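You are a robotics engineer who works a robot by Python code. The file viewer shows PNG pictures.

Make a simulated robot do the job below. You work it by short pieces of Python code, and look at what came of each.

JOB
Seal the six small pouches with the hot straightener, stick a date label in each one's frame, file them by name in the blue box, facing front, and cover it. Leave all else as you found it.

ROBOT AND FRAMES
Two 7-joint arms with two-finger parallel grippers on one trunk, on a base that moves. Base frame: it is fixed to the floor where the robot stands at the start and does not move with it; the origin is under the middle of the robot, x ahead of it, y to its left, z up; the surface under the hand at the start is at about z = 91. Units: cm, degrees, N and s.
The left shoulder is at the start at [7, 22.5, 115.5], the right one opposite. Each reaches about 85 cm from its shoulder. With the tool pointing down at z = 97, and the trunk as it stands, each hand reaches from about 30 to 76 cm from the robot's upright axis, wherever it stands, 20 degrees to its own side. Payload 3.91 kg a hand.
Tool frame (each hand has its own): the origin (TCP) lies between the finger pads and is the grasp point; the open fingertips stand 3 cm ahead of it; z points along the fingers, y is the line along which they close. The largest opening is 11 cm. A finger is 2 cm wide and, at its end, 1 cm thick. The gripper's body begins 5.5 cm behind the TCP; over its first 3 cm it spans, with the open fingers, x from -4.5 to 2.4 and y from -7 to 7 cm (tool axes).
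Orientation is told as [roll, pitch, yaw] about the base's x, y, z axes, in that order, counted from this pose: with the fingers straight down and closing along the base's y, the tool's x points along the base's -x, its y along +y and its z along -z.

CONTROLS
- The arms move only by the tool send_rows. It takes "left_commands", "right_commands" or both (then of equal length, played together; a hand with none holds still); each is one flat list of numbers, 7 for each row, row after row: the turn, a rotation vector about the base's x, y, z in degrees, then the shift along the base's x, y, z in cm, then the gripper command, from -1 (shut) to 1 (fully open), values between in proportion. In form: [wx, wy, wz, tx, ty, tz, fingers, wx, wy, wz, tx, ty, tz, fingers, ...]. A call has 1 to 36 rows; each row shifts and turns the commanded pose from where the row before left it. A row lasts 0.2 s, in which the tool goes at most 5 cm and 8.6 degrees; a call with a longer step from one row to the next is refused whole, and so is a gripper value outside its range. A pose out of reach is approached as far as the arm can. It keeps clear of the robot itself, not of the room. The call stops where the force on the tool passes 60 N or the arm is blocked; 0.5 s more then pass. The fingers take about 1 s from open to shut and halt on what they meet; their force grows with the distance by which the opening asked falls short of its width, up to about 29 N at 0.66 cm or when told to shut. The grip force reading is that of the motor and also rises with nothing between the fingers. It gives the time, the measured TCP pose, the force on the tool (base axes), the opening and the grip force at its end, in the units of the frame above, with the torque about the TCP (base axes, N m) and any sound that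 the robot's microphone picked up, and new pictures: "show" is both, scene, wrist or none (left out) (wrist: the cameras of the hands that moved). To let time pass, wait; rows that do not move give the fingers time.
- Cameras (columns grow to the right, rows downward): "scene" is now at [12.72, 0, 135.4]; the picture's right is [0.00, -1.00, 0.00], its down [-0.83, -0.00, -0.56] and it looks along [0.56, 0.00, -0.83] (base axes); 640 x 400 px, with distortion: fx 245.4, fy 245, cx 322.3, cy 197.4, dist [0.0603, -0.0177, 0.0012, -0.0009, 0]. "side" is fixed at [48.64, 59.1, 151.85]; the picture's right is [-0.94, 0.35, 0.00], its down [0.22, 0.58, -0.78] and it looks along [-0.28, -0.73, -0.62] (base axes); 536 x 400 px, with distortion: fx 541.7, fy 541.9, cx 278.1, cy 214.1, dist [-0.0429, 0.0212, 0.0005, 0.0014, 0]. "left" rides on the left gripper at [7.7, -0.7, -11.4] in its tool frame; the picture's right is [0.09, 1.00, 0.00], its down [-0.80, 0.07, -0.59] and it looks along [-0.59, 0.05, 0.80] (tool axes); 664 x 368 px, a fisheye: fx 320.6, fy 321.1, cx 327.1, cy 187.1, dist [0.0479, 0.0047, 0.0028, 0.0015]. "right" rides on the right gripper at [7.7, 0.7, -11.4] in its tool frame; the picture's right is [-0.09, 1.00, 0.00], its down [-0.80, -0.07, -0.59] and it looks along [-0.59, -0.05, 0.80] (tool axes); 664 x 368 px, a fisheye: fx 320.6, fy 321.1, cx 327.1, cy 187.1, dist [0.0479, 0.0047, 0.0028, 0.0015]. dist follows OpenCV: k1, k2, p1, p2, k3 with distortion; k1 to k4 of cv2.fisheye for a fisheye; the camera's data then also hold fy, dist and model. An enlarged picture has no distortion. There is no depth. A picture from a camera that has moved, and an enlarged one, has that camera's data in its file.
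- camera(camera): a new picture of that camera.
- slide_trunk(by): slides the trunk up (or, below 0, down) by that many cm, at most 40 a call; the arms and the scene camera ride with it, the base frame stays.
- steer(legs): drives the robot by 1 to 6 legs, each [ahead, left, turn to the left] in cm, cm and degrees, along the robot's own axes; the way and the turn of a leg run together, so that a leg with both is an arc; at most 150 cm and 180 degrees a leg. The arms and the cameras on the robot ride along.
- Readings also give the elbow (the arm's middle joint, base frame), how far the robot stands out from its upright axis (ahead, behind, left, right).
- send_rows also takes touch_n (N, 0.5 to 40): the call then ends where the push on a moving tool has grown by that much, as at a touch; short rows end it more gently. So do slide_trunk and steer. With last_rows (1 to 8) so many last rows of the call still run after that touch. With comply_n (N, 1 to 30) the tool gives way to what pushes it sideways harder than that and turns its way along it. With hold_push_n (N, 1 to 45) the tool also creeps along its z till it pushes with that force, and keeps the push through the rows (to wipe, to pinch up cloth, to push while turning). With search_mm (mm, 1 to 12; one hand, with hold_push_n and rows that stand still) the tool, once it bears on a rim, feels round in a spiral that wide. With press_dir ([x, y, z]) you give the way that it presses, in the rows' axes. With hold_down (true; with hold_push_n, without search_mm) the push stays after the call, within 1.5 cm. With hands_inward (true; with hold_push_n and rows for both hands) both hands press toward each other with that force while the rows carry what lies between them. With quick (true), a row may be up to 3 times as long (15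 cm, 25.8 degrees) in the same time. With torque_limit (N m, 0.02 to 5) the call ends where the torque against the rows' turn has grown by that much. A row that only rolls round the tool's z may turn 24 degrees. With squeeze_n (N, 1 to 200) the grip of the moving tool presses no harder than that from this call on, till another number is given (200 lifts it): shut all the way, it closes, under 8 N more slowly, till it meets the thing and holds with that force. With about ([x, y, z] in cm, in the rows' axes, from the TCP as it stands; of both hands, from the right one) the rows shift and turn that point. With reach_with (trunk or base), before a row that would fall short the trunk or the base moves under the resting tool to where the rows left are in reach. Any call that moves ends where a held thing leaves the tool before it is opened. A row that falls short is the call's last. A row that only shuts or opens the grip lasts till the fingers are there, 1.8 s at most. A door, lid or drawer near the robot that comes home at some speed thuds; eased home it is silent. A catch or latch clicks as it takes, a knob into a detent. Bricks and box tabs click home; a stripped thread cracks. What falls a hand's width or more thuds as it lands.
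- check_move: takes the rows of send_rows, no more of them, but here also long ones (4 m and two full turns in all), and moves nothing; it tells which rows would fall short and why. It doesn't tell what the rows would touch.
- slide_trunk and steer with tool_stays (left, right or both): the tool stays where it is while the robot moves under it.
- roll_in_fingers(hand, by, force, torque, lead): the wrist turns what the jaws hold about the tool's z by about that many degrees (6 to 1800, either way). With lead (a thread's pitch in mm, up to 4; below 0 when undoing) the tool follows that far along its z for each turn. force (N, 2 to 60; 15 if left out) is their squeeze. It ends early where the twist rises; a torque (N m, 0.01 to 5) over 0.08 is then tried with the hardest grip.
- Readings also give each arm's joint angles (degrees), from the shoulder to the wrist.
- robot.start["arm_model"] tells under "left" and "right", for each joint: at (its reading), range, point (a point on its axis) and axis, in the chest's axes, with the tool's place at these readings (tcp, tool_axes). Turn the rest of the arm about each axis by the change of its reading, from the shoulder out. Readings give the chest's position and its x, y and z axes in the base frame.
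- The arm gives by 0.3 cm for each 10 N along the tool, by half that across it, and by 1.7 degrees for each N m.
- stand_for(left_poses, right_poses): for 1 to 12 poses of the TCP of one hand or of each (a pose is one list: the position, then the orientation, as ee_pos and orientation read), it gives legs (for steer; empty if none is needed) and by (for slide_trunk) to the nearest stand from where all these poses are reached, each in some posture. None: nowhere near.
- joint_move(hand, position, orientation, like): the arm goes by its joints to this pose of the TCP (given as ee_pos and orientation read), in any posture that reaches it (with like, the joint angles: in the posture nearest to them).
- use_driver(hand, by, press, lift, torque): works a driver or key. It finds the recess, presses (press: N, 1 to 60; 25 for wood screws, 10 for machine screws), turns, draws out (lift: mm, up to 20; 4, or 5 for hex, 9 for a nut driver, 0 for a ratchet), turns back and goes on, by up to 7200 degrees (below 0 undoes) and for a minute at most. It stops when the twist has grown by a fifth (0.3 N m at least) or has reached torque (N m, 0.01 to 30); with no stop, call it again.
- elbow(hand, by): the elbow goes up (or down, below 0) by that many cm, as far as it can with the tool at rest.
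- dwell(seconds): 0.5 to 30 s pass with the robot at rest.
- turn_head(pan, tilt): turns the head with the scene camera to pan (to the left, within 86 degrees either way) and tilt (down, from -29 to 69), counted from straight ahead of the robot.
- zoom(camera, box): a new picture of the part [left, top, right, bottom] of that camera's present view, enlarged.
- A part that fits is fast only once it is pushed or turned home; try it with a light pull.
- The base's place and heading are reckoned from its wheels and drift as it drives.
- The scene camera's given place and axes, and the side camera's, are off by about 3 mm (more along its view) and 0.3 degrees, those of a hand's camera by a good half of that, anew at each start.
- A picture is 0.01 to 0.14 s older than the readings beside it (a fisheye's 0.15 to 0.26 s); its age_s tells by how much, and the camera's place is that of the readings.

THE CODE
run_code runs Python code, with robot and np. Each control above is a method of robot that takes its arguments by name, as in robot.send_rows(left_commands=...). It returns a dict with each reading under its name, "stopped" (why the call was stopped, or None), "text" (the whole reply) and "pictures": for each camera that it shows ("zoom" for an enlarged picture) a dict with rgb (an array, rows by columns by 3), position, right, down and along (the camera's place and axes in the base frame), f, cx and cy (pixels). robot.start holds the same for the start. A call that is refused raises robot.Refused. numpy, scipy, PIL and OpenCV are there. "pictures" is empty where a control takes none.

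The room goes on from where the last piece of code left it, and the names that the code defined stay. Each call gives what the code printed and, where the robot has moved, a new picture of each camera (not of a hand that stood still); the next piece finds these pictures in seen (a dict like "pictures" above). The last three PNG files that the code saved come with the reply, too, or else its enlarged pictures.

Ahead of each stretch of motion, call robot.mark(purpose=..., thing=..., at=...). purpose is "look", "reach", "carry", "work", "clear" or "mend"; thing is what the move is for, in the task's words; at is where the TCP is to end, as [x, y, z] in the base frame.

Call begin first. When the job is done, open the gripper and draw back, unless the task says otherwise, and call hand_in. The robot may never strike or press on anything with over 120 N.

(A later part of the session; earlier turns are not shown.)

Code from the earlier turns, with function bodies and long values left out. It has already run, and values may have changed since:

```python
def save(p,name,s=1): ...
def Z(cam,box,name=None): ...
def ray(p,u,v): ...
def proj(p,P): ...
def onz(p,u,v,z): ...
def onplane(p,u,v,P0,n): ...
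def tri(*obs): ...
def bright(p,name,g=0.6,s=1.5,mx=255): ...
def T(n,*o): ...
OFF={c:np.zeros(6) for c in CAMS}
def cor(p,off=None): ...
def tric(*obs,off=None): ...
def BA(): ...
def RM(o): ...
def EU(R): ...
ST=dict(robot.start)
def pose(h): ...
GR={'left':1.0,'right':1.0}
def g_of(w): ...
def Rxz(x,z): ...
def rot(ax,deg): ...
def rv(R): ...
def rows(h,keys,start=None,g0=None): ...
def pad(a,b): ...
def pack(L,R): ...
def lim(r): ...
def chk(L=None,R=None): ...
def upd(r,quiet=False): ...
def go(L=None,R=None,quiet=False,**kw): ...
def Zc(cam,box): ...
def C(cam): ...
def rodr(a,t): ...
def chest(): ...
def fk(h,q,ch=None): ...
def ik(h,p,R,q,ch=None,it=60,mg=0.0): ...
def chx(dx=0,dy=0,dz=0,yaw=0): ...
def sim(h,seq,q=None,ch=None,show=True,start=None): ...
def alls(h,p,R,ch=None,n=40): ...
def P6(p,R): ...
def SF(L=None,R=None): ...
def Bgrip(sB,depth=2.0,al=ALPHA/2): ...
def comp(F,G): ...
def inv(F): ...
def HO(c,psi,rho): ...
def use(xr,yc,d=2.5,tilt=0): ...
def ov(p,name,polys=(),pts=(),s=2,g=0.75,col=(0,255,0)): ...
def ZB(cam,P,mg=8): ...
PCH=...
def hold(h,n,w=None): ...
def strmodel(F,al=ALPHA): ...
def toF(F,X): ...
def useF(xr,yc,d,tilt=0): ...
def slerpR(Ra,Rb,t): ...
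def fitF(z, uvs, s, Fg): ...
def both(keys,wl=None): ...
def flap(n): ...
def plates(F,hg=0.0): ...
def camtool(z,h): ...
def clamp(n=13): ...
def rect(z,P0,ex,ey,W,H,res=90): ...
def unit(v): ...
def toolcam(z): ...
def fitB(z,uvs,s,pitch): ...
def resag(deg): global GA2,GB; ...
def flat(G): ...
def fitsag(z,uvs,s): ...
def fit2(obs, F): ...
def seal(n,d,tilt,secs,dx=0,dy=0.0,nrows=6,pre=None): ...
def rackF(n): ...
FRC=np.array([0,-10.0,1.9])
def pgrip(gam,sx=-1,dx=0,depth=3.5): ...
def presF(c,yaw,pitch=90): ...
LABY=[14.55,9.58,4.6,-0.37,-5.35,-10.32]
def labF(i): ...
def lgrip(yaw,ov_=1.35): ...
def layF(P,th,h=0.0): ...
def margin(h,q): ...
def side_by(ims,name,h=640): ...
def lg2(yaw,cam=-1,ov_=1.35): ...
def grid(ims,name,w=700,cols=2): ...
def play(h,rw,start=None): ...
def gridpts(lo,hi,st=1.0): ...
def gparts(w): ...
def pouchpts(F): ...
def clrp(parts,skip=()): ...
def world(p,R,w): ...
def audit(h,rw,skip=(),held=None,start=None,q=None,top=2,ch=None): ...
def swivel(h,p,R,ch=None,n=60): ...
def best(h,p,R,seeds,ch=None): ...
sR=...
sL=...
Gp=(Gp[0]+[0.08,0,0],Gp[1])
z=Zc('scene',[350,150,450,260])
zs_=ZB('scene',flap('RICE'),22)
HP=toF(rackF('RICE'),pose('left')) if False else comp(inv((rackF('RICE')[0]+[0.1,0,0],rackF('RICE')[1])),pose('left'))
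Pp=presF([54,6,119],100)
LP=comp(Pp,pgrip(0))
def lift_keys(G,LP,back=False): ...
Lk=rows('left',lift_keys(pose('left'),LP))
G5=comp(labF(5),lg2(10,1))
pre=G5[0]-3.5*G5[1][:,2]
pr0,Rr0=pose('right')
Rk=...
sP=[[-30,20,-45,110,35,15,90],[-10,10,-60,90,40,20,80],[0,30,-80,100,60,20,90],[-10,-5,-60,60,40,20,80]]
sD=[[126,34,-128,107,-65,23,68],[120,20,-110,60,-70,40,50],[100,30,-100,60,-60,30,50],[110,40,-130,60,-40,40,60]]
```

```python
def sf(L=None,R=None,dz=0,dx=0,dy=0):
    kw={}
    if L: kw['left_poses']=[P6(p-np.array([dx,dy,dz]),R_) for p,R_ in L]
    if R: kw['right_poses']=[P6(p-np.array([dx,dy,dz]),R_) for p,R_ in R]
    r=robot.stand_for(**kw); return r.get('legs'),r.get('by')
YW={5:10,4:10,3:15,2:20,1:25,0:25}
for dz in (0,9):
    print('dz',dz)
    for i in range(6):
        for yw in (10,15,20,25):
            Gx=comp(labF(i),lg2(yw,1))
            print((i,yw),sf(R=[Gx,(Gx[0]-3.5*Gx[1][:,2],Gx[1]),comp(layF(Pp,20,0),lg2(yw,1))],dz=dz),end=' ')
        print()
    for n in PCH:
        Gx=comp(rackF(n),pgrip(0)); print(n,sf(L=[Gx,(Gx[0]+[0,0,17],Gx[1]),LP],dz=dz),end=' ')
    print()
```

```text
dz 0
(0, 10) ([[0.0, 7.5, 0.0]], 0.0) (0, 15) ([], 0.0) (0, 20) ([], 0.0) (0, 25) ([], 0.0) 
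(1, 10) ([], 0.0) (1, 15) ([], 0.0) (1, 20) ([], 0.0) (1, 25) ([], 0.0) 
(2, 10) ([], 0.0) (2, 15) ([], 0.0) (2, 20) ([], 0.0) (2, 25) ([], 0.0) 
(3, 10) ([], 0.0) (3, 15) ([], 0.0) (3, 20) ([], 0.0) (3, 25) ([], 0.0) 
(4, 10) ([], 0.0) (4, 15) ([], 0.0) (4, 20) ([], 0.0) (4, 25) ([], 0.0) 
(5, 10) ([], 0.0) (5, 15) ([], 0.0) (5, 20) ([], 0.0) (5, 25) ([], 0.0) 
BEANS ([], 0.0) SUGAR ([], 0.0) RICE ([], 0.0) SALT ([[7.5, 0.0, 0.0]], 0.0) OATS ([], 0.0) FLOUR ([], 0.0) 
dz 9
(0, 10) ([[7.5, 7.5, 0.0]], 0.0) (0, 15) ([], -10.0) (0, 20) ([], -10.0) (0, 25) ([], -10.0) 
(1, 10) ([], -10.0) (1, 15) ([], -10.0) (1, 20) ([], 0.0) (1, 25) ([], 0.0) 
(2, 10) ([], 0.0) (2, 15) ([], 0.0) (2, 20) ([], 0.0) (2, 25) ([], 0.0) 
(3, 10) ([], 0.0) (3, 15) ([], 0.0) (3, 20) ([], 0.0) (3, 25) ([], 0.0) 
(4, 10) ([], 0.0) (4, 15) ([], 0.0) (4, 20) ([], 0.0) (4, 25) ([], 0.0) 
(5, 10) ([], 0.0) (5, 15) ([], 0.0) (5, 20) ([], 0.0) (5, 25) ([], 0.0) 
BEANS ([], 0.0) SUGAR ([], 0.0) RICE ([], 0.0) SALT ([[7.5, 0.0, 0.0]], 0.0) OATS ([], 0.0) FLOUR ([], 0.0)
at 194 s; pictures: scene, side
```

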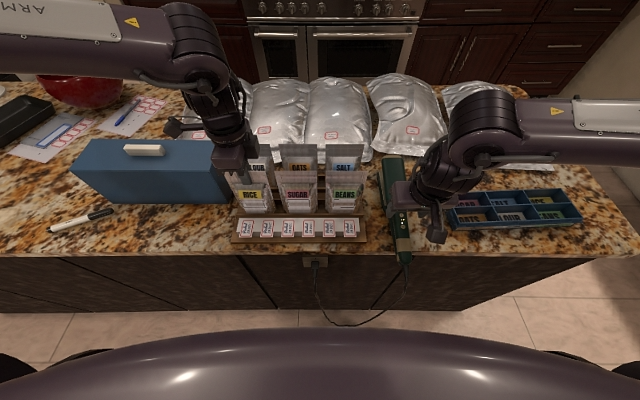

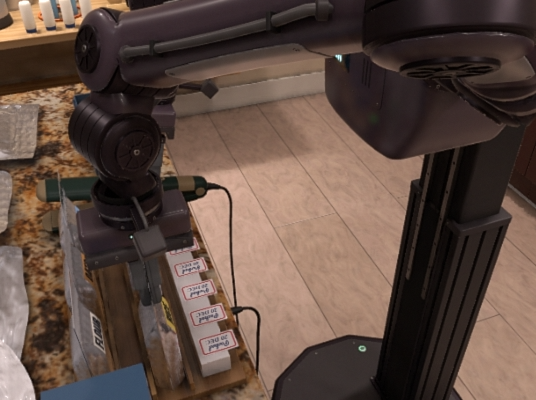

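```python
def cm(L=None,R=None):
    kw={}
    if L is not None: kw['left_commands']=[float(x) for x in np.array(L).ravel()]
    if R is not None: kw['right_commands']=[float(x) for x in np.array(R).ravel()]
    return robot.check_move(**kw)['text']
def minclr(h,rw,skip=(),held=None,start=None):
    rw=np.array(rw).reshape(-1,7); out=[]
    for i,((p,R),r) in enumerate(zip(play(h,rw,start),rw)):
        W=world(p,R,(r[6]+1)*5.5)
        if held is not None: W['held']=pouchpts(comp((p,R),inv(held)))
        out.append((*clrp(W,skip)[0],i+1))
    return sorted(out)
def Rlab(head,pitch=0,roll=0):
    return rot([0,0,1],head)@rot([0,1,0],pitch)@rot([1,0,0],roll)@lg2(0,1)[1]
print(np.allclose(Rlab(10),G5[1]))
for k1,k2,h2,pt2 in (([45,-21,107],[41,-16,104],30,0),([45,-21,107],[40,-14,104],35,0),([46,-21.5,107],[42.5,-17,104.5],25,-5),([45,-21,106.5],[39.5,-13,104],40,5),([45,-21,106.5],[39.5,-15,104],25,12)):
    Rm=Rlab(h2,pt2)
    Rk=rows('right',[(7,k1,slerpR(Rr0,Rm,0.45),4.0),(8,k2,Rm,2.4),(5,[35.5,-10.8,100.5],Rlab(0.4*h2+6,pt2*0.3),2.0),(5,pre,G5[1],2.0)])
    print(k1,k2,h2,pt2,lim(Rk),minclr('right',Rk)[:3],'\n   ',cm(None,Rk)[:220])
```

```text
True
[45, -21, 107] [41, -16, 104] 30 0 (25, np.float64(8.8), np.float64(2.0)) [(0.0, 'body', 'str2', 14), (0.0, 'body', 'str2', 15), (0.1, 'body', 'str2', 13)] 
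    every row is in reach
[45, -21, 107] [40, -14, 104] 35 0 (25, np.float64(8.6), np.float64(1.5)) [(0.0, 'body', 'str2', 14), (0.0, 'body', 'str2', 15), (0.1, 'body', 'str2', 13)] 
    every row is in reach
[46, -21.5, 107] [42.5, -17, 104.5] 25 -5 (25, np.float64(9.3), np.float64(2.5)) [(0.0, 'body', 'str', 17), (0.0, 'body', 'str2', 13), (0.0, 'body', 'str2', 14)] 
    every row is in reach
[45, -21, 106.5] [39.5, -13, 104] 40 5 (25, np.float64(7.8), np.float64(1.6)) [(0.0, 'body', 'str2', 14), (0.3, 'body', 'str2', 15), (0.4, 'body', 'str', 18)] 
    every row is in reach
[45, -21, 106.5] [39.5, -15, 104] 25 12 (25, np.float64(7.7), np.float64(1.5)) [(0.8, 'fing', 'str2', 1), (1.1, 'fing', 'lab5', 22), (1.3, 'fing', 'lab5', 23)] 
    every row is in reach
at 194 s; pictures: scene, side
```

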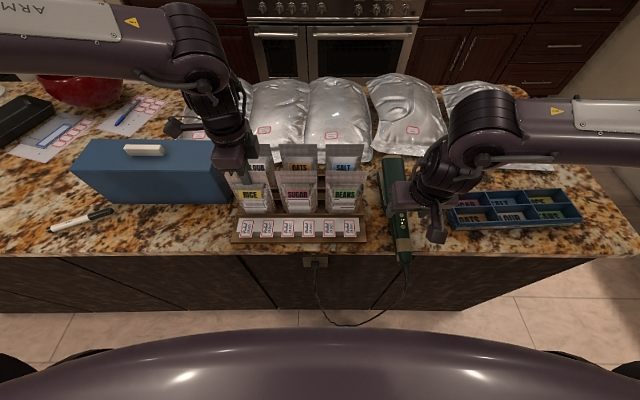

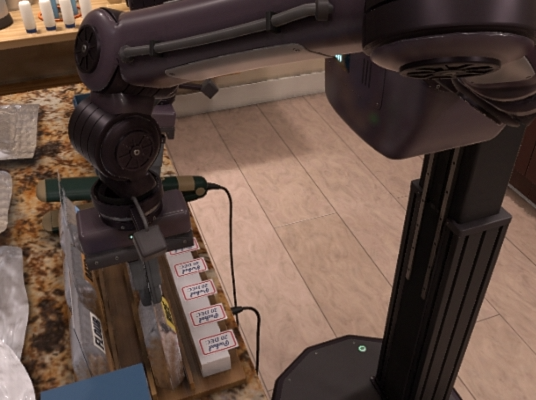

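```python
def Rp(yaw,pitch): return presF([0,0,0],yaw,pitch)[1]
def lift_keys(G,LP,back=False,g=None,yaw=100):
    g=pgrip(0) if g is None else g
    a=G[0]; b=LP[0]; d=(b-a)*[1,1,0]
    O=lambda y,p: Rp(y,p)@g[1]
    if not back:
        return [(4,a+[0,0,9],G[1],None),(5,a+0.1*d+[0,0,16.3],O(7,16),None),(8,[*(a+0.6*d)[:2],122.8],O(0.55*yaw,58),None),(9,b,LP[1],None)]
    return [(5,a+[0,0,14],G[1],None),(4,a+0.1*d+[0,0,19],O(6,12),None),(9,[*(a+0.6*d)[:2],123.5],O(0.55*yaw,58),None),(9,b,LP[1],None)]
Lk=rows('left',lift_keys(pose('left'),LP))
print(lim(Lk),minclr('left',Lk,skip=['RICE','RICEf','rails','rack'],held=pgrip(0))[:6])
pre=G5[0]-3.5*G5[1][:,2]
Rm=Rlab(28,10)
Rk=rows('right',[(7,[44.5,-21,108],slerpR(Rr0,Rm,0.42),4.0),(8,[39.5,-14.3,105.3],Rm,2.4),(6,[34,-10.6,100],Rlab(16,3),2.0),(5,pre,G5[1],2.0)])
print(lim(Rk),minclr('right',Rk)[:6])
print(cm(Lk,Rk))
# whole cycle, coarse
def coarse(h,poses,start=None):
    p,R=pose(h) if start is None else start; out=[]
    for q_,R_ in poses:
        out.append([*rv(R_@R.T),*(q_-p),GR[h]]); p,R=q_,R_
    return np.array(out)
PL=play('right',Rk)[1::2]
lay=lambda yw,h=0:comp(layF(Pp,20,h),lg2(yw,1))
Ga=lambda i,yw:comp(labF(i),lg2(yw,1))
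seq=PL+[G5,(G5[0]+[0,0,5],G5[1]),(np.array([38,-5,114.]),Rlab(15,5)),lay(10,3),lay(10),(np.array([38,-3,116.]),Rlab(15,5)),(Ga(0,25)[0]+[-3.5,-1.5,4],Ga(0,25)[1]),Ga(0,25),(Ga(0,25)[0]+[0,0,5],Ga(0,25)[1]),(np.array([38,6,114.]),Rlab(30,5)),lay(25,3),lay(25)]
print(len(seq),cm(None,coarse('right',seq)))
```

```text
(26, np.float64(9.4), np.float64(2.7)) [(2.0, 'held', 'SUGAR', 1), (2.0, 'held', 'SUGAR', 2), (2.0, 'held', 'SUGAR', 3), (2.0, 'held', 'SUGAR', 4), (2.0, 'held', 'SUGAR', 5), (2.0, 'held', 'SUGARf', 6)]
(26, np.float64(8.2), np.float64(1.6)) [(1.0, 'fing', 'str2', 1), (1.6, 'fing', 'lab5', 23), (1.7, 'body', 'str', 18), (1.7, 'fing', 'str2', 2), (1.8, 'fing', 'lab5', 24), (2.0, 'fing', 'lab5', 22)]
left hand would fall short: row 11, 12, 13, 14, 15, 16, 17, 18, 19, 20 (row 11: joint 3, 5 at its end (1 is at the shoulder); short by 0.4 cm and 7.0 degrees; another posture of the arm reaches the last pose; with reach_with the robot looks for a place from which the rows are in reach)
25 right hand would fall short: row 16, 17, 18, 19, 20, 23, 24, 25 (row 16: the arm would meet the robot's body; short by 8.5 cm and 4.0 degrees; another posture of the arm reaches the last pose; with reach_with the robot looks for a place from which the rows are in reach)
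at 194 s; pictures: scene, side
```

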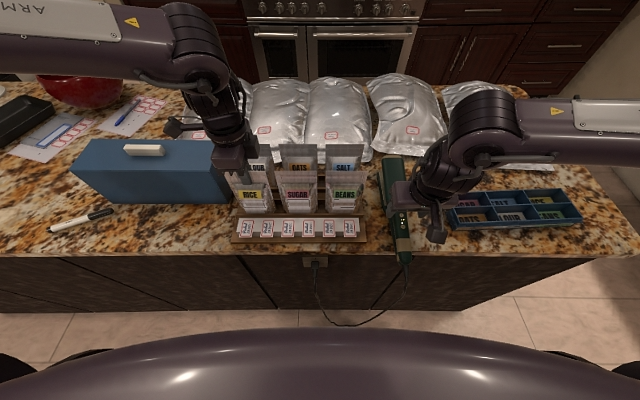

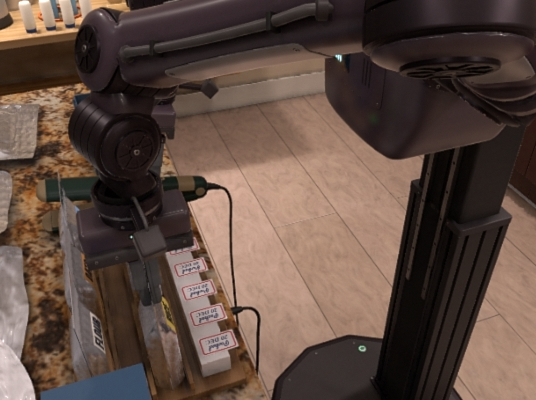

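```python
def virt(B,dz=0):
    bx,by,th=ST['robot x, y, heading']
    Fc_=(np.array([bx,by,0.]),rot([0,0,1],th)); Fn=(np.array([B[0],B[1],dz*1.]),rot([0,0,1],B[2]))
    M=comp(Fc_,inv(Fn)); return lambda X:comp(M,(np.array(X[0],float),X[1]))
def short(t):
    import re
    return 'OK' if t.startswith('every') else re.sub(r'; (another|with reach|a shift|the last|no ).*','',t.replace(' hand would fall short','').replace(' (1 is at the shoulder)',''))[:150]
def rcycle(Px,pw,i,yw):
    G=Ga(i,yw); L=comp(layF(Px,20,0),lg2(yw,1)); hd=pw-90+yw
    up=[(G[0]+[0,0,5],G[1]),(np.array([37.0,0.6*G[0][1]+0.4*L[0][1]-2,112.]),Rlab((yw+hd)/2,-3)),(L[0]+[-5,-2,2.5],Rlab(hd,12)),L]
    return [(G[0]-3.5*G[1][:,2],G[1]),G]+up+up[-2:0:-1]
def lcycle(Px,n,gam):
    g=pgrip(gam); G=comp(rackF(n),g); LP_=comp(Px,g); a=G[0]; d=(LP_[0]-a)*[1,1,0]
    s=[(a+[0,0,7],G[1]),G,(a+[0,0,16.5],G[1]),(np.r_[(a+0.3*d)[:2],125],slerpR(G[1],LP_[1],0.33)),(np.r_[(a+0.7*d)[:2],123],slerpR(G[1],LP_[1],0.66)),LP_]
    return s+s[-2:0:-1]
intro=[(np.array([44.5,-21,108]),slerpR(Rr0,Rm,0.42)),(np.array([39.5,-14.3,105.3]),Rm),(np.array([34,-10.6,100]),Rlab(16,3))]
for B,dz in (((-7,0,-15),0),((-8,-3,-20),0),((-6,2,-20),0),((-10,0,-25),0),((-6,-4,-10),0),((-6,4,-10),6),((-8,4,-20),6)):
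    V=virt(B,dz)
    for c_,pw in (([52,5,119],100),):
        Px=presF(c_,pw)
        seq=intro+rcycle(Px,pw,5,10)+rcycle(Px,pw,2,10)+rcycle(Px,pw,0,20)
        print(B,dz,c_,'R',short(cm(None,coarse('right',[V(x) for x in seq]))))
        seq=lcycle(Px,'RICE',0)+lcycle(Px,'BEANS',0)+lcycle(Px,'SALT',0)
        print('     L',short(cm(coarse('left',[V(x) for x in seq]),None)))
```

```text
(-7, 0, -15) 0 [52, 5, 119] R right: row 8, 9, 10, 11, 16, 17, 18, 19, 24, 25, 26, 27 (row 8: the arm would meet the other arm; short by 6.0 cm and 6.0 degrees
     L left: row 23, 29 (row 23: joint 3 at its end; short by 1.7 cm and 0.0 degrees
(-8, -3, -20) 0 [52, 5, 119] R right: row 8, 9, 10, 11, 16, 17, 18, 19, 21, 22, 24, 25, 26 (row 8: the arm would meet the other arm; short by 11.5 cm and 12.0 degrees
     L left: row 3, 4, 5, 8, 9 (row 3: joint 3, 5 at its end; short by 0.8 cm and 0.0 degrees
(-6, 2, -20) 0 [52, 5, 119] R right: row 8, 9, 10, 11, 16, 17, 18, 19, 24, 25, 26, 27 (row 8: the arm would meet the other arm; short by 8.5 cm and 8.0 degrees
     L OK
(-10, 0, -25) 0 [52, 5, 119] R right: row 8, 9, 10, 11, 16, 17, 18, 19, 21, 24, 25, 26, 27 (row 8: the arm would meet the other arm; short by 12.2 cm and 12.0 degrees
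     L left: row 3, 4, 5, 8, 9, 10, 23, 29 (row 3: joint 3, 5 at its end; short by 3.3 cm and 0.0 degrees
(-6, -4, -10) 0 [52, 5, 119] R right: row 8, 9, 10, 11, 16, 17, 18, 19, 21, 24, 25, 26, 27 (row 8: the arm would meet the other arm; short by 5.4 cm and 5.0 degrees
     L left: row 29 (row 29: joint 3 at its end; short by 0.8 cm and 5.0 degrees
(-6, 4, -10) 6 [52, 5, 119] R OK
     L left: row 23, 29, 30 (row 23: the arm would meet the robot's body; short by 7.6 cm and 0.0 degrees
(-8, 4, -20) 6 [52, 5, 119] R right: row 8, 9, 10, 16, 17, 18, 24, 25, 26 (row 8: the arm would meet the other arm; short by 3.1 cm and 3.0 degrees
     L OK
at 194 s; pictures: scene, side
```

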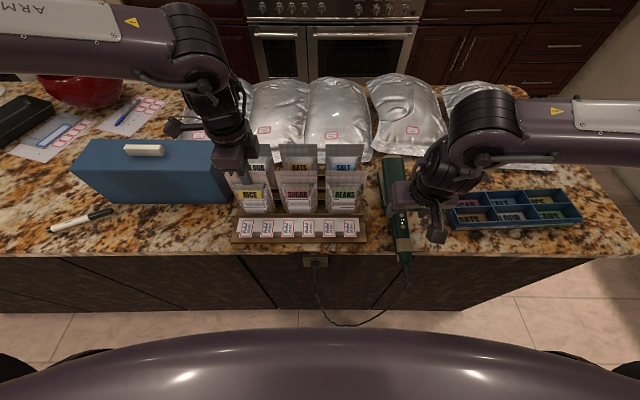

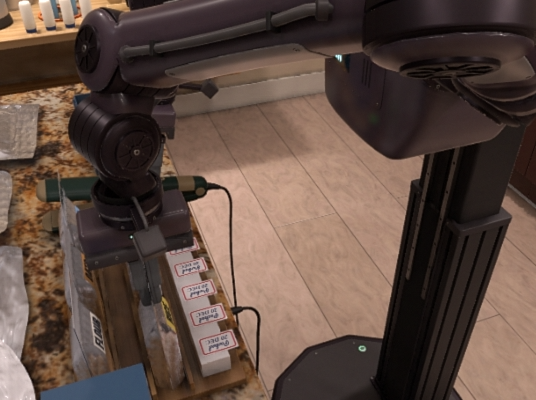

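```python
def both_check(B,dz,c_,pw,yws=((5,10),(2,10),(0,20))):
    V=virt(B,dz); Px=presF(c_,pw)
    seq=list(intro)
    for i,yw in yws: seq+=rcycle(Px,pw,i,yw)
    Rr=coarse('right',[V(x) for x in seq]); Lr=coarse('left',[V(x) for x in lcycle(Px,'RICE',0)[2:6]])
    Lr=np.vstack([Lr,np.tile([0,0,0,0,0,0,GR['left']],(len(Rr)-len(Lr),1))])
    a=short(cm(Lr,Rr))
    seq=lcycle(Px,'RICE',0)+lcycle(Px,'BEANS',0)+lcycle(Px,'SALT',0)
    Lr=coarse('left',[V(x) for x in seq]); Rr=coarse('right',[V(x) for x in intro]); Rr=np.vstack([Rr,np.tile([0,0,0,0,0,0,GR['right']],(len(Lr)-len(Rr),1))])
    print(B,dz,c_,pw,'| R',a,'\n     | L',short(cm(Lr,Rr)))
for B,dz in (((-6,2,-20),0),((-5,0,-15),0),((-4,2,-15),0),((-4,0,-20),0),((-6,2,-20),5),((-5,2,-15),5),((-6,3,-17),6),((-3,2,-15),8),((-8,4,-20),6)):
    both_check(B,dz,[52,5,119],100)
```

```text
(-6, 2, -20) 0 [52, 5, 119] 100 | R OK 
     | L OK
(-5, 0, -15) 0 [52, 5, 119] 100 | R OK 
     | L OK
(-4, 2, -15) 0 [52, 5, 119] 100 | R right: row 16 (row 16: the arm would meet the robot's body; short by 12.3 cm and 15.0 degrees 
     | L OK
(-4, 0, -20) 0 [52, 5, 119] 100 | R right: row 16 (row 16: the arm would meet the robot's body; short by 12.3 cm and 15.0 degrees 
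     | L OK
(-6, 2, -20) 5 [52, 5, 119] 100 | R OK 
     | L OK
(-5, 2, -15) 5 [52, 5, 119] 100 | R OK 
     | L OK
(-6, 3, -17) 6 [52, 5, 119] 100 | R OK 
     | L OK
(-3, 2, -15) 8 [52, 5, 119] 100 | R OK 
     | L OK
(-8, 4, -20) 6 [52, 5, 119] 100 | R OK 
     | L OK
at 194 s; pictures: scene, side
```

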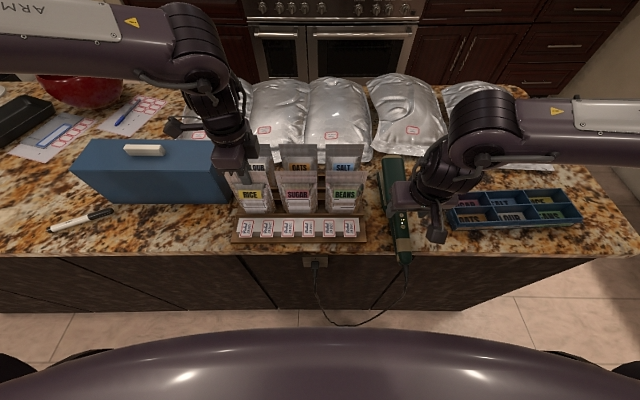

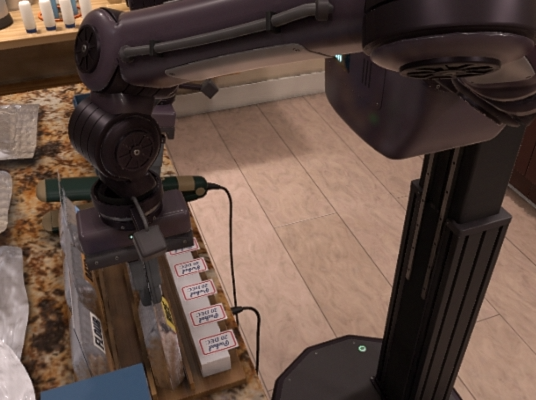

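```python
pl,Rl=pose('left')
Lk=rows('left',[(7,pl+[0,0,13.5],Rl,None)])
print(lim(Lk),cm(Lk,None))
robot.mark(purpose='carry',thing='RICE pouch',at=[44.7,4.6,126.0])
r=go(Lk,None)
if r['stopped'] is None and ST['left_grip_width']>0.02:
    upd(robot.slide_trunk(by=5))
    zs_=C('side'); side_by([zs_['rgb']],'a.png',700)
```

```text
(7, np.float64(0.0), np.float64(2.5)) every row is in reach
t 196.2 stopped: None
  left [47.32, 13.27, 121.23] [-0.4, 0.2, -90.3] F [0.4, 0.0, -2.5] M [0.03, -0.02, 0.0] w 0.07 gf 29.0 q [142.3, 30.7, -126.4, 101.9, -76.7, 41.2, 61.4]
  right [41.34, -22.73, 102.15] [0.2, -12.2, 0.2] F [-0.4, 0.1, 0.1] M [-0.01, 0.03, 0.01] w 6.19 gf 0.1 q [110.2, 51.6, -115.2, 127.9, -71.6, -7.6, 163.7]
  > left joints allow a turn about the tool's z of: [240.0, -110.0]
t 197.4 stopped: None
  left [47.34, 13.16, 126.23] [-0.5, 0.2, -90.1] F [1.0, 0.0, -1.5] M [0.0, 0.02, -0.02] w 0.07 gf 28.9 q [142.7, 30.6, -126.9, 102.3, -76.0, 41.4, 61.8]
  right [41.22, -22.7, 107.16] [0.2, -12.1, 0.2] F [0.6, -0.3, 0.1] M [0.0, -0.03, 0.01] w 6.19 gf 0.0 q [110.5, 51.6, -115.7, 127.9, -71.3, -7.5, 163.7]
at 197 s; pictures: scene, right, left, side, a.png
```

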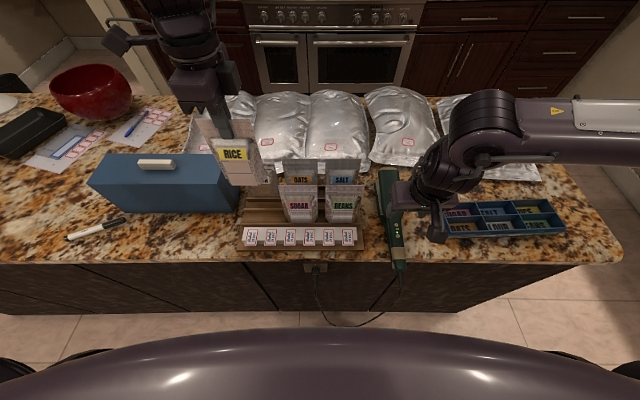

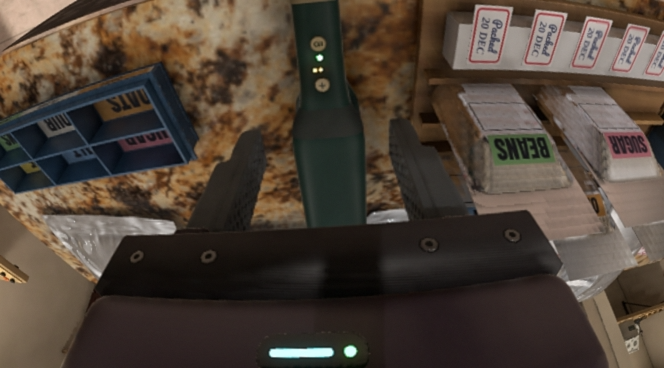

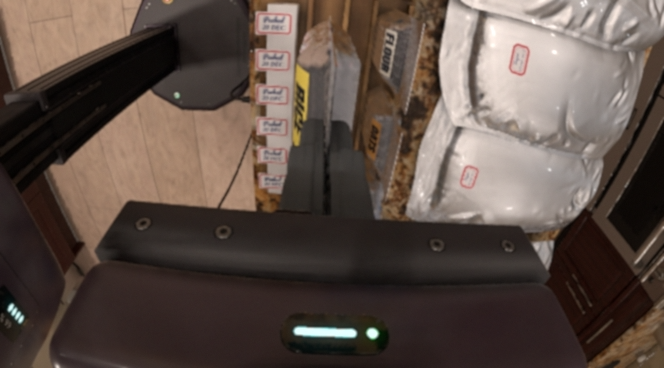

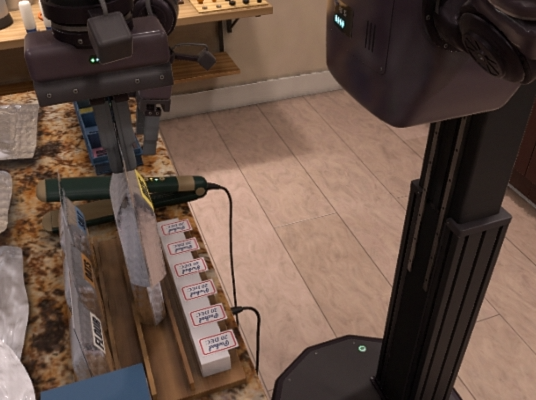

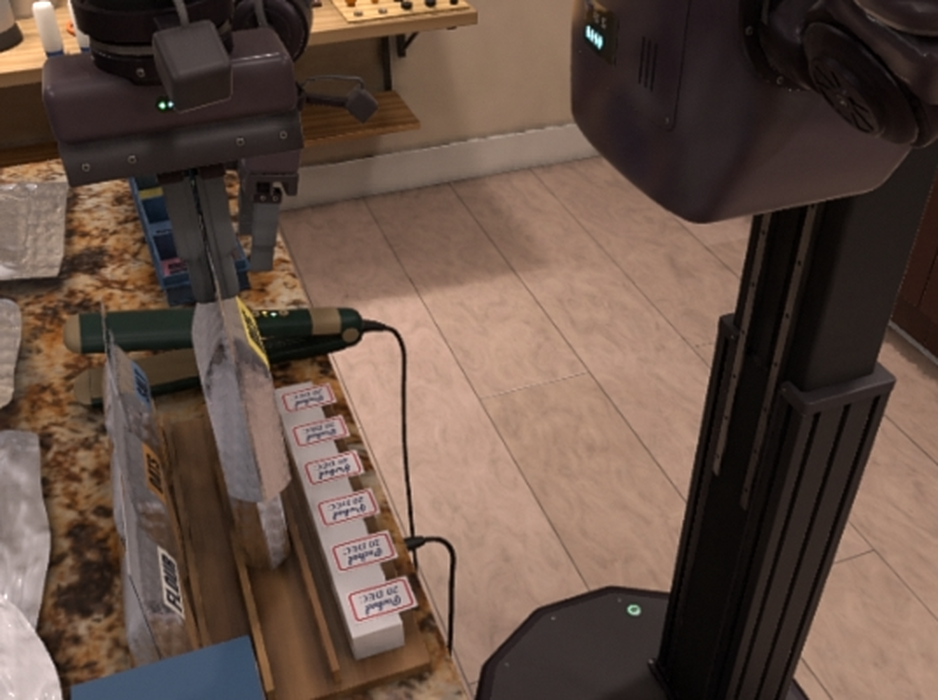

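```python
LABC=lambda i:np.array([[37.87,LABY[i]+1.5,95.15],[42.66,LABY[i]+1.5,95.15],[42.66,LABY[i]-1.5,95.15],[37.87,LABY[i]-1.5,95.15]])
zpre=ZB('scene',np.vstack([LABC(0),LABC(5)]),4)
r=robot.steer(legs=[[-6.7,5.9,-18]]); upd(r)
print(ST['robot x, y, heading'],ST['chest position'])
zpost=ZB('scene',np.vstack([LABC(0),LABC(5)]),4)
ov(zpre,'a.png',polys=[LABC(i) for i in range(6)],s=2); ov(zpost,'b.png',polys=[LABC(i) for i in range(6)],s=2)
```

```text
t 199.4 stopped: None
  left [44.62, 4.59, 126.37] [-0.2, 0.2, -108.2] F [-0.7, -0.1, -1.4] M [-0.01, -0.02, 0.01] w 0.07 gf 29.2 q [142.8, 30.5, -126.9, 102.2, -76.1, 41.5, 61.8]
  right [27.9, -27.81, 107.49] [0.1, -12.1, -17.8] F [0.2, 0.2, 0.8] M [0.03, 0.01, 0.0] w 6.19 gf 0.0 q [110.6, 51.4, -115.5, 127.8, -71.4, -7.2, 163.8]
[-5.13, 2.76, -18.2] [-5.08, 2.66, 134.48]
at 199 s; pictures: scene, right, left, side, a.png, b.png
```

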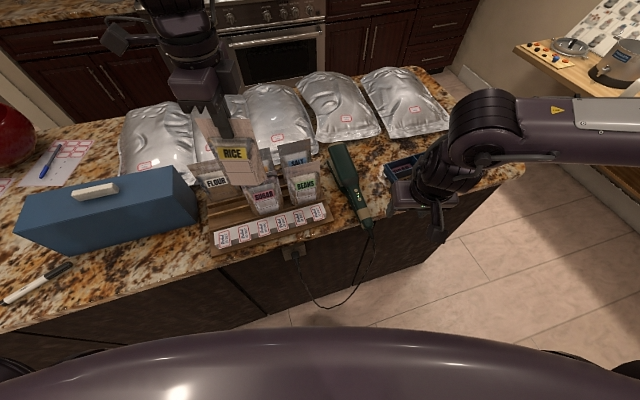

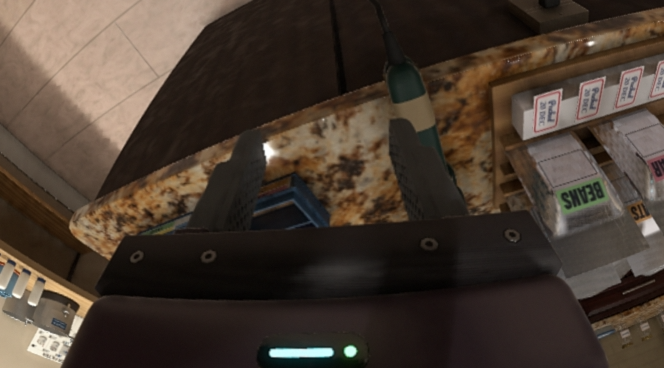

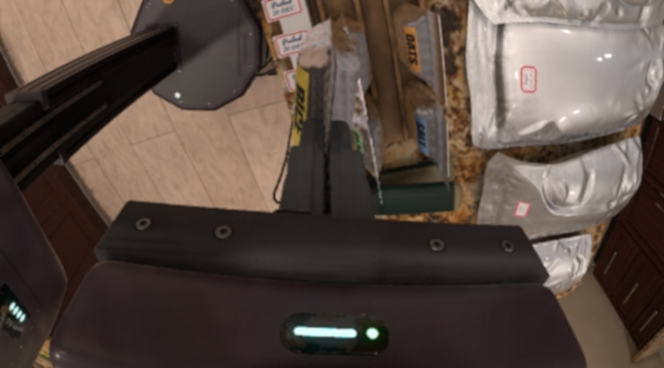

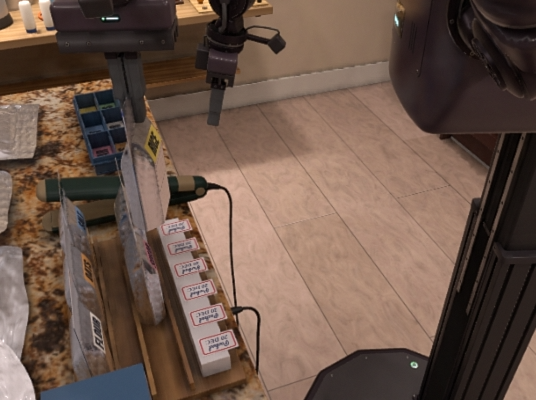

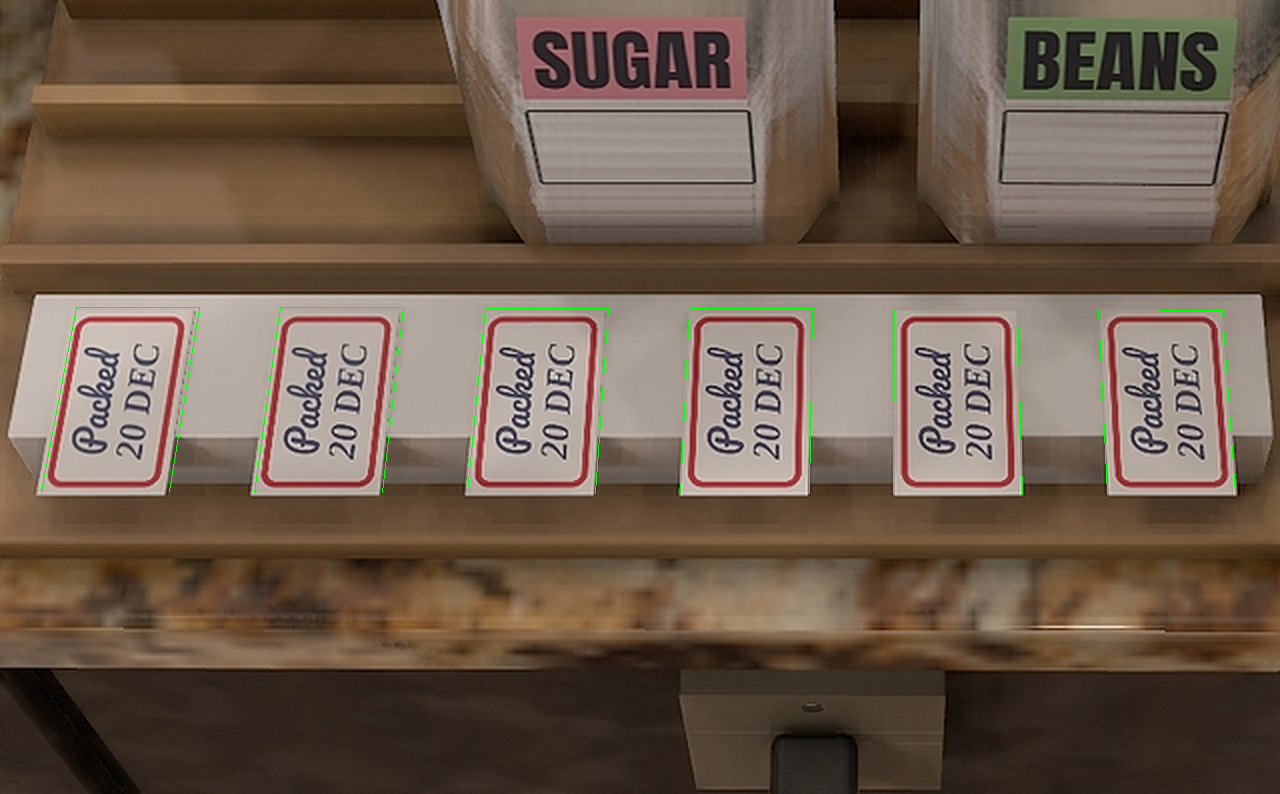

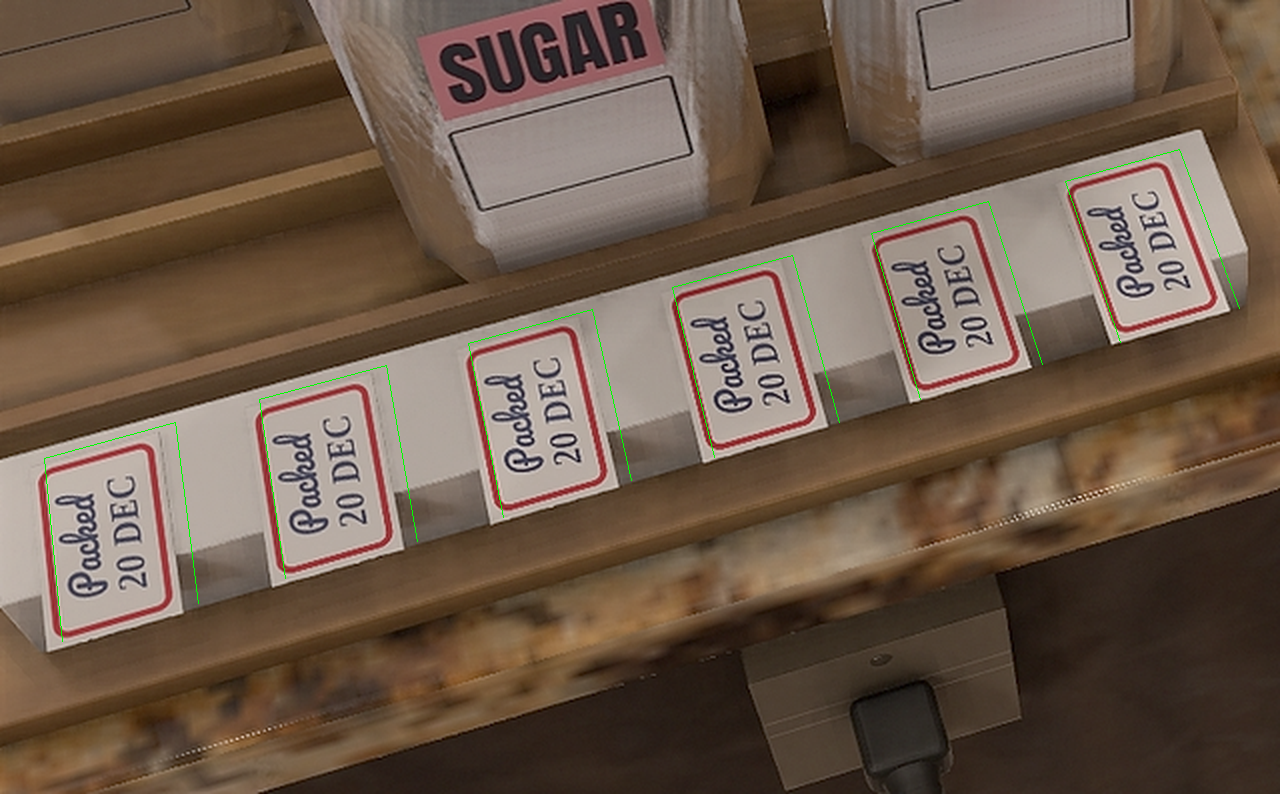

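```python
zr=ZB('right',np.vstack([LABC(2),LABC(5)]),10); ov(zr,'a.png',polys=[LABC(i) for i in range(6)]+[flap('BEANS')],s=1.6)
zl_=ZB('left',np.vstack([flap('OATS'),flap('SALT'),LABC(2)]),10); ov(zl_,'b.png',polys=[LABC(i) for i in range(6)]+[flap(n) for n in ('OATS','SALT','BEANS','FLOUR')],s=1.6)
zq=ZB('scene',np.vstack([flap('BEANS'),flap('FLOUR'),flap('SALT')]),6); ov(zq,'c.png',polys=[flap(n) for n in PCH if n!='RICE'],s=2)
for (u,v),i,k in (((47,651),0,0),((184,612),0,3),((1112,344),5,0),((1228,312),5,3),((703,461),3,0)):
    print(onz(zpost,u/2,v/2,95.15)-LABC(i)[k])
print(OFF)
```

```text
[-0.12  0.36  0.  ]
[-0.11  0.33  0.  ]
[0.02 0.22 0.  ]
[0.   0.29 0.  ]
[-0.01  0.27  0.  ]
{'scene': array([-0.2 ,  0.12,  0.14, -0.07, -0.1 , -0.07]), 'side': array([ 0.09, -0.18, -0.13,  0.09, -0.01,  0.02]), 'left': array([-0.09,  0.07, -0.09, -0.03, -0.06,  0.  ]), 'right': array([ 0.03, -0.04,  0.26,  0.02,  0.07,  0.04])}
at 199 s; pictures: a.png, b.png, c.png
```

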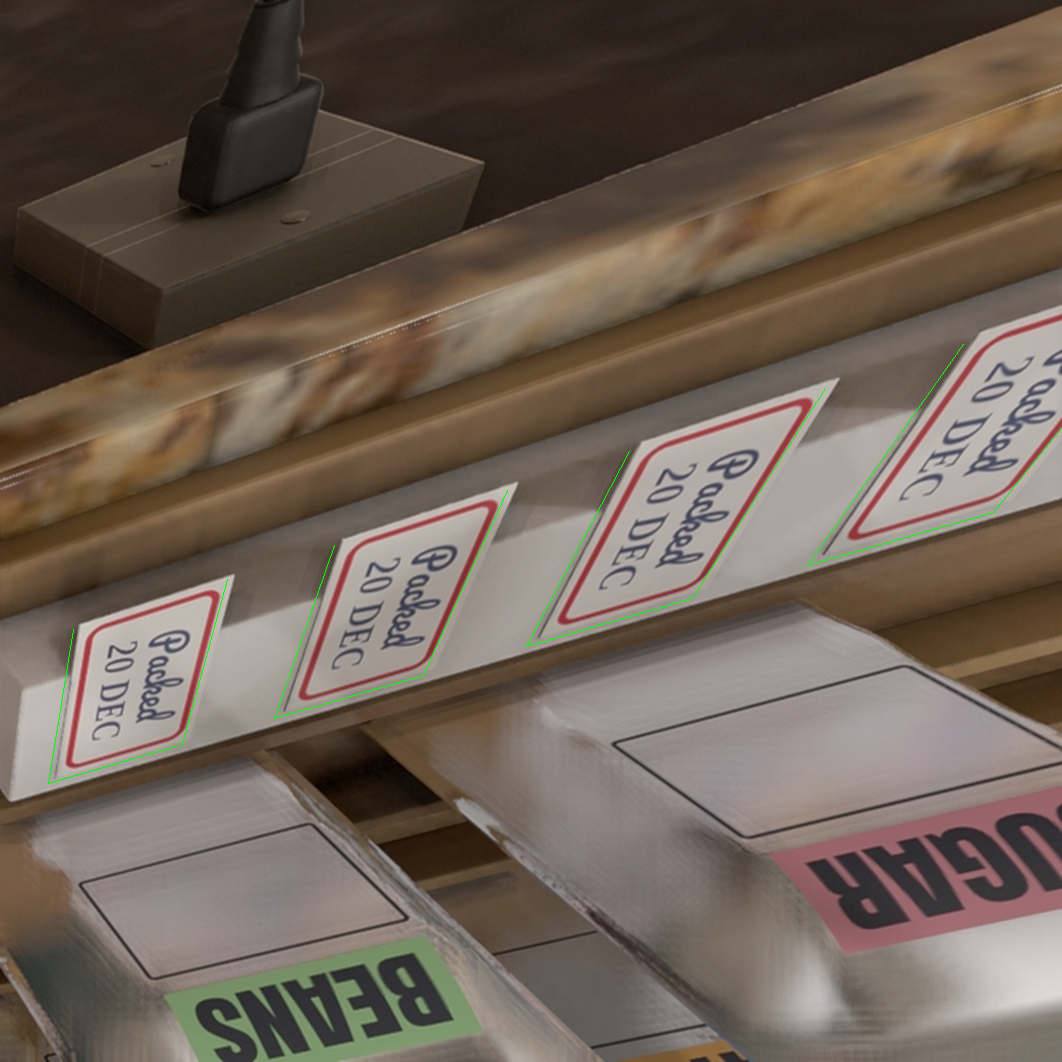

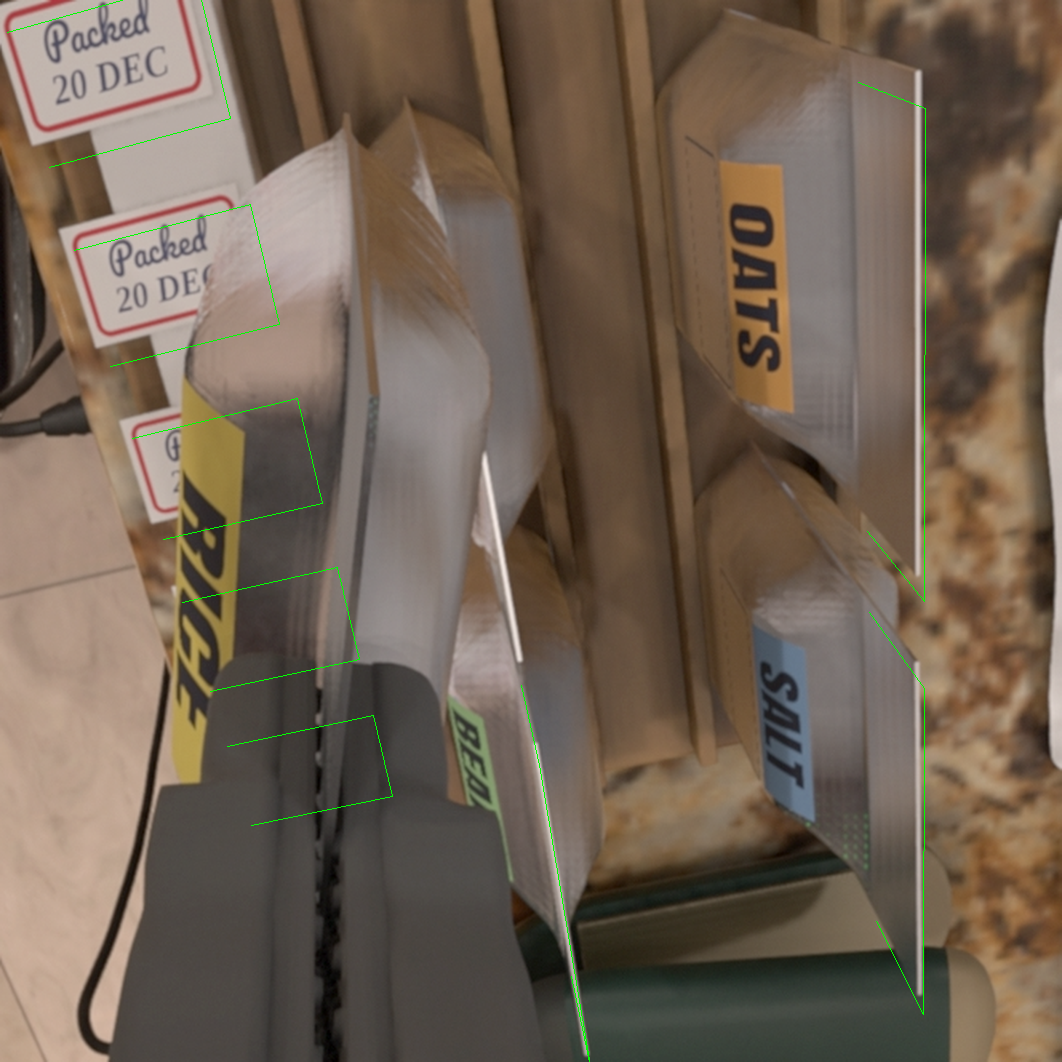

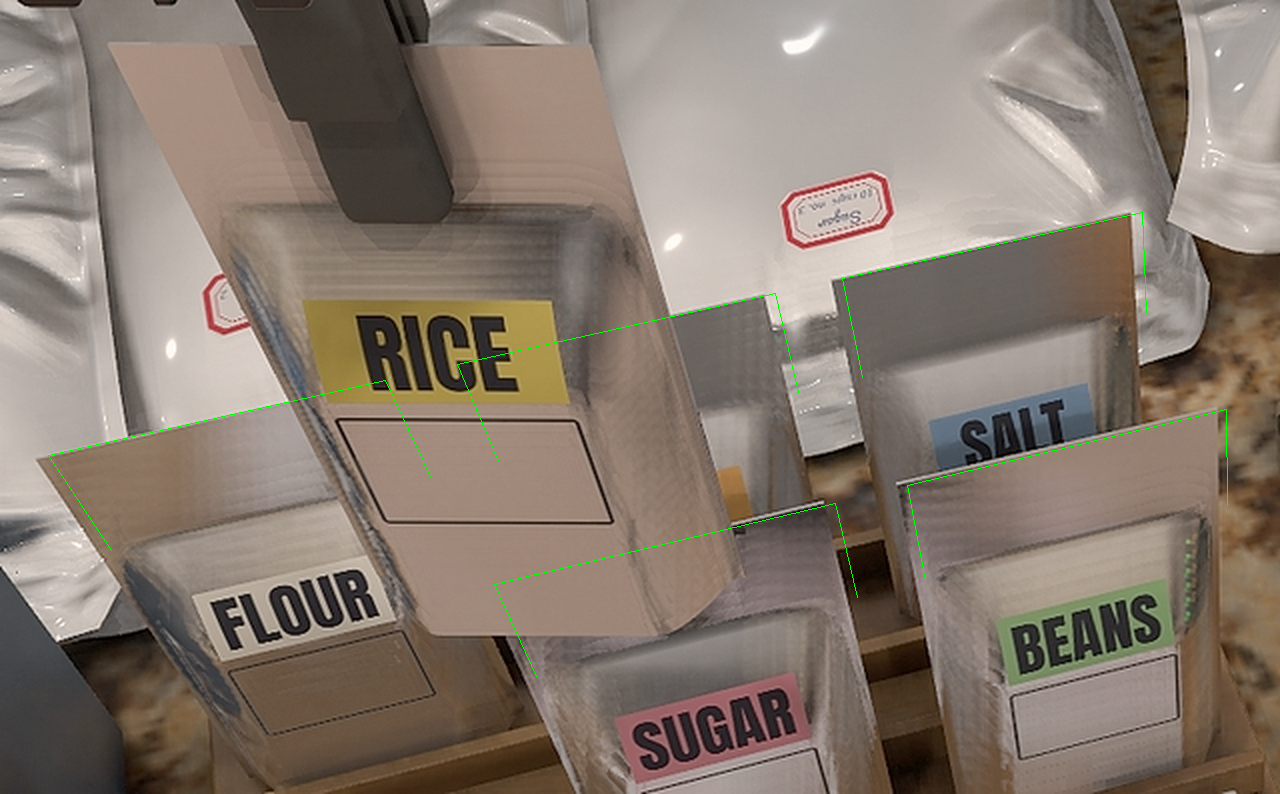

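```python
rackF0=rackF; labF0=labF; flap0=flap; LABC0=LABC
def mkDR(ang,piv,t):
    R=rot([0,0,1],ang); piv=np.array([*piv,0.]); return (piv-R@piv+np.array([*t,0.]),R)
DR=mkDR(0.3,(40,2),(-0.07,0.30))
rackF=lambda n:comp(DR,rackF0(n)); labF=lambda i:comp(DR,labF0(i))
flap=lambda n:DR[0]+np.array(flap0(n))@DR[1].T; LABC=lambda i:DR[0]+LABC0(i)@DR[1].T
Pp=presF([52,5,119],100); LP=comp(Pp,pgrip(0))
pl,Rl=pose('left')
Lk=rows('left',[(8,[46.2,7.5,125.8],slerpR(Rl,LP[1],0.3),None),(8,[48.6,11.5,122.5],slerpR(Rl,LP[1],0.68),None),(8,LP[0],LP[1],None)])
print(lim(Lk),minclr('left',Lk,skip=['RICE','RICEf'],held=pgrip(0))[:5])
G5=Ga(5,10); pre=G5[0]-3.5*G5[1][:,2]
pr0,Rr0=pose('right')
for k1,k2,Rm in (([33,-22,107],[35,-13,103.5],Rlab(14,10)),([34,-23,107],[36,-13.5,104],Rlab(20,10)),([32,-21,107],[33,-12.5,103],Rlab(10,12))):
    Rk=rows('right',[(8,k1,slerpR(Rr0,Rm,0.45),4.0),(8,k2,Rm,2.4),(8,pre,G5[1],2.0)])
    print(lim(Rk),minclr('right',Rk)[:4],short(cm(Lk,Rk)))
```

```text
(24, np.float64(6.9), np.float64(1.0)) [(2.1, 'held', 'SUGARf', 2), (2.2, 'held', 'SUGARf', 1), (2.3, 'held', 'SUGARf', 3), (2.5, 'body', 'lid', 24), (2.6, 'held', 'SUGARf', 4)]
(24, np.float64(7.7), np.float64(1.5)) [(1.4, 'fing', 'lab5', 21), (1.7, 'fing', 'lab5', 22), (1.9, 'fing', 'lab5', 20), (2.0, 'fing', 'lab5', 23)] OK
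(24, np.float64(7.4), np.float64(1.6)) [(1.1, 'fing', 'lab5', 21), (1.4, 'body', 'str', 18), (1.5, 'fing', 'lab5', 22), (1.9, 'body', 'str', 17)] OK
(24, np.float64(7.9), np.float64(1.4)) [(2.1, 'fing', 'lab5', 21), (2.1, 'fing', 'lab5', 22), (2.2, 'fing', 'counter', 24), (2.2, 'fing', 'lab5', 23)] OK
at 199 s; pictures: scene, side
```

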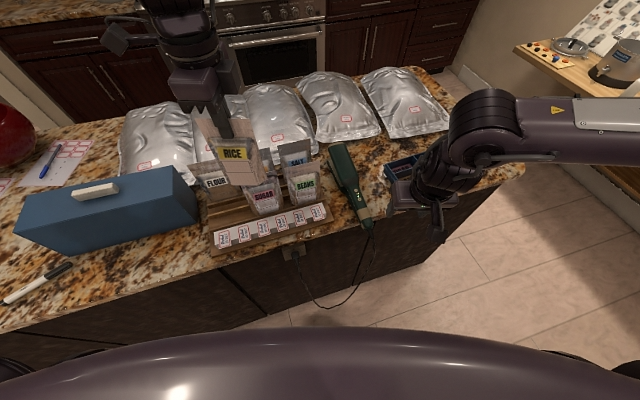

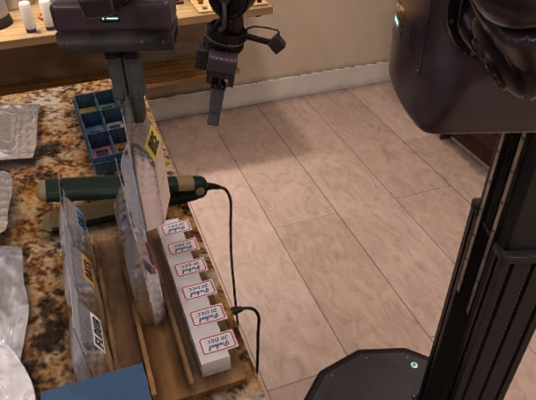

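```python
robot.mark(purpose='reach',thing='date label',at=list(np.round(G5[0],1)))
r=go(Lk,Rk)
def framepts(F): return F[0]+(FRC+np.array([[-2.6,1.7,0],[2.6,1.7,0],[2.6,-1.7,0],[-2.6,-1.7,0],[-2.6,1.7,0]]))@F[1].T
def fingerpts(h,w=None):
    p,R=pose(h); w=ST[h+'_grip_width'] if w is None else w
    return [p+np.array([[-1,s*w/2,0],[-1,s*w/2,3],[1,s*w/2,3],[1,s*w/2,0]])@R.T for s in (1,-1)]
zr=ZB('right',np.vstack([LABC(5)]+fingerpts('right')),25); ov(zr,'a.png',polys=[LABC(i) for i in (4,5)]+fingerpts('right'),s=1.6)
Pn=comp(pose('left'),inv(HP))
zq=ZB('scene',framepts(Pn),20); ov(zq,'b.png',polys=[framepts(Pn)],s=2)
zs_=ZB('side',np.vstack([LABC(5)]+fingerpts('right')),12); ov(zs_,'c.png',polys=[LABC0(i) for i in (4,5)],s=2)
```

```text
t 205.7 stopped: None
  left [50.51, 14.24, 116.99] [-90.0, 0.2, 9.9] F [-0.1, -0.2, -2.8] M [0.17, 0.0, 0.03] w 0.07 gf 29.3 q [78.4, 88.1, -110.6, 103.8, 23.0, 47.9, 168.5]
  right [32.71, -11.17, 95.11] [90.2, 0.2, -79.6] F [0.2, 0.0, 0.6] M [0.01, 0.02, 0.0] w 2.05 gf 0.0 q [29.1, 33.6, -110.1, 95.9, 71.4, -6.9, 127.5]
  > left joints allow a turn about the tool's z of: [340.0, 0.0]
  > right joints allow a turn about the tool's z of: [50.0, -300.0]
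at 206 s; pictures: scene, right, left, side, a.png, b.png, c.png
```

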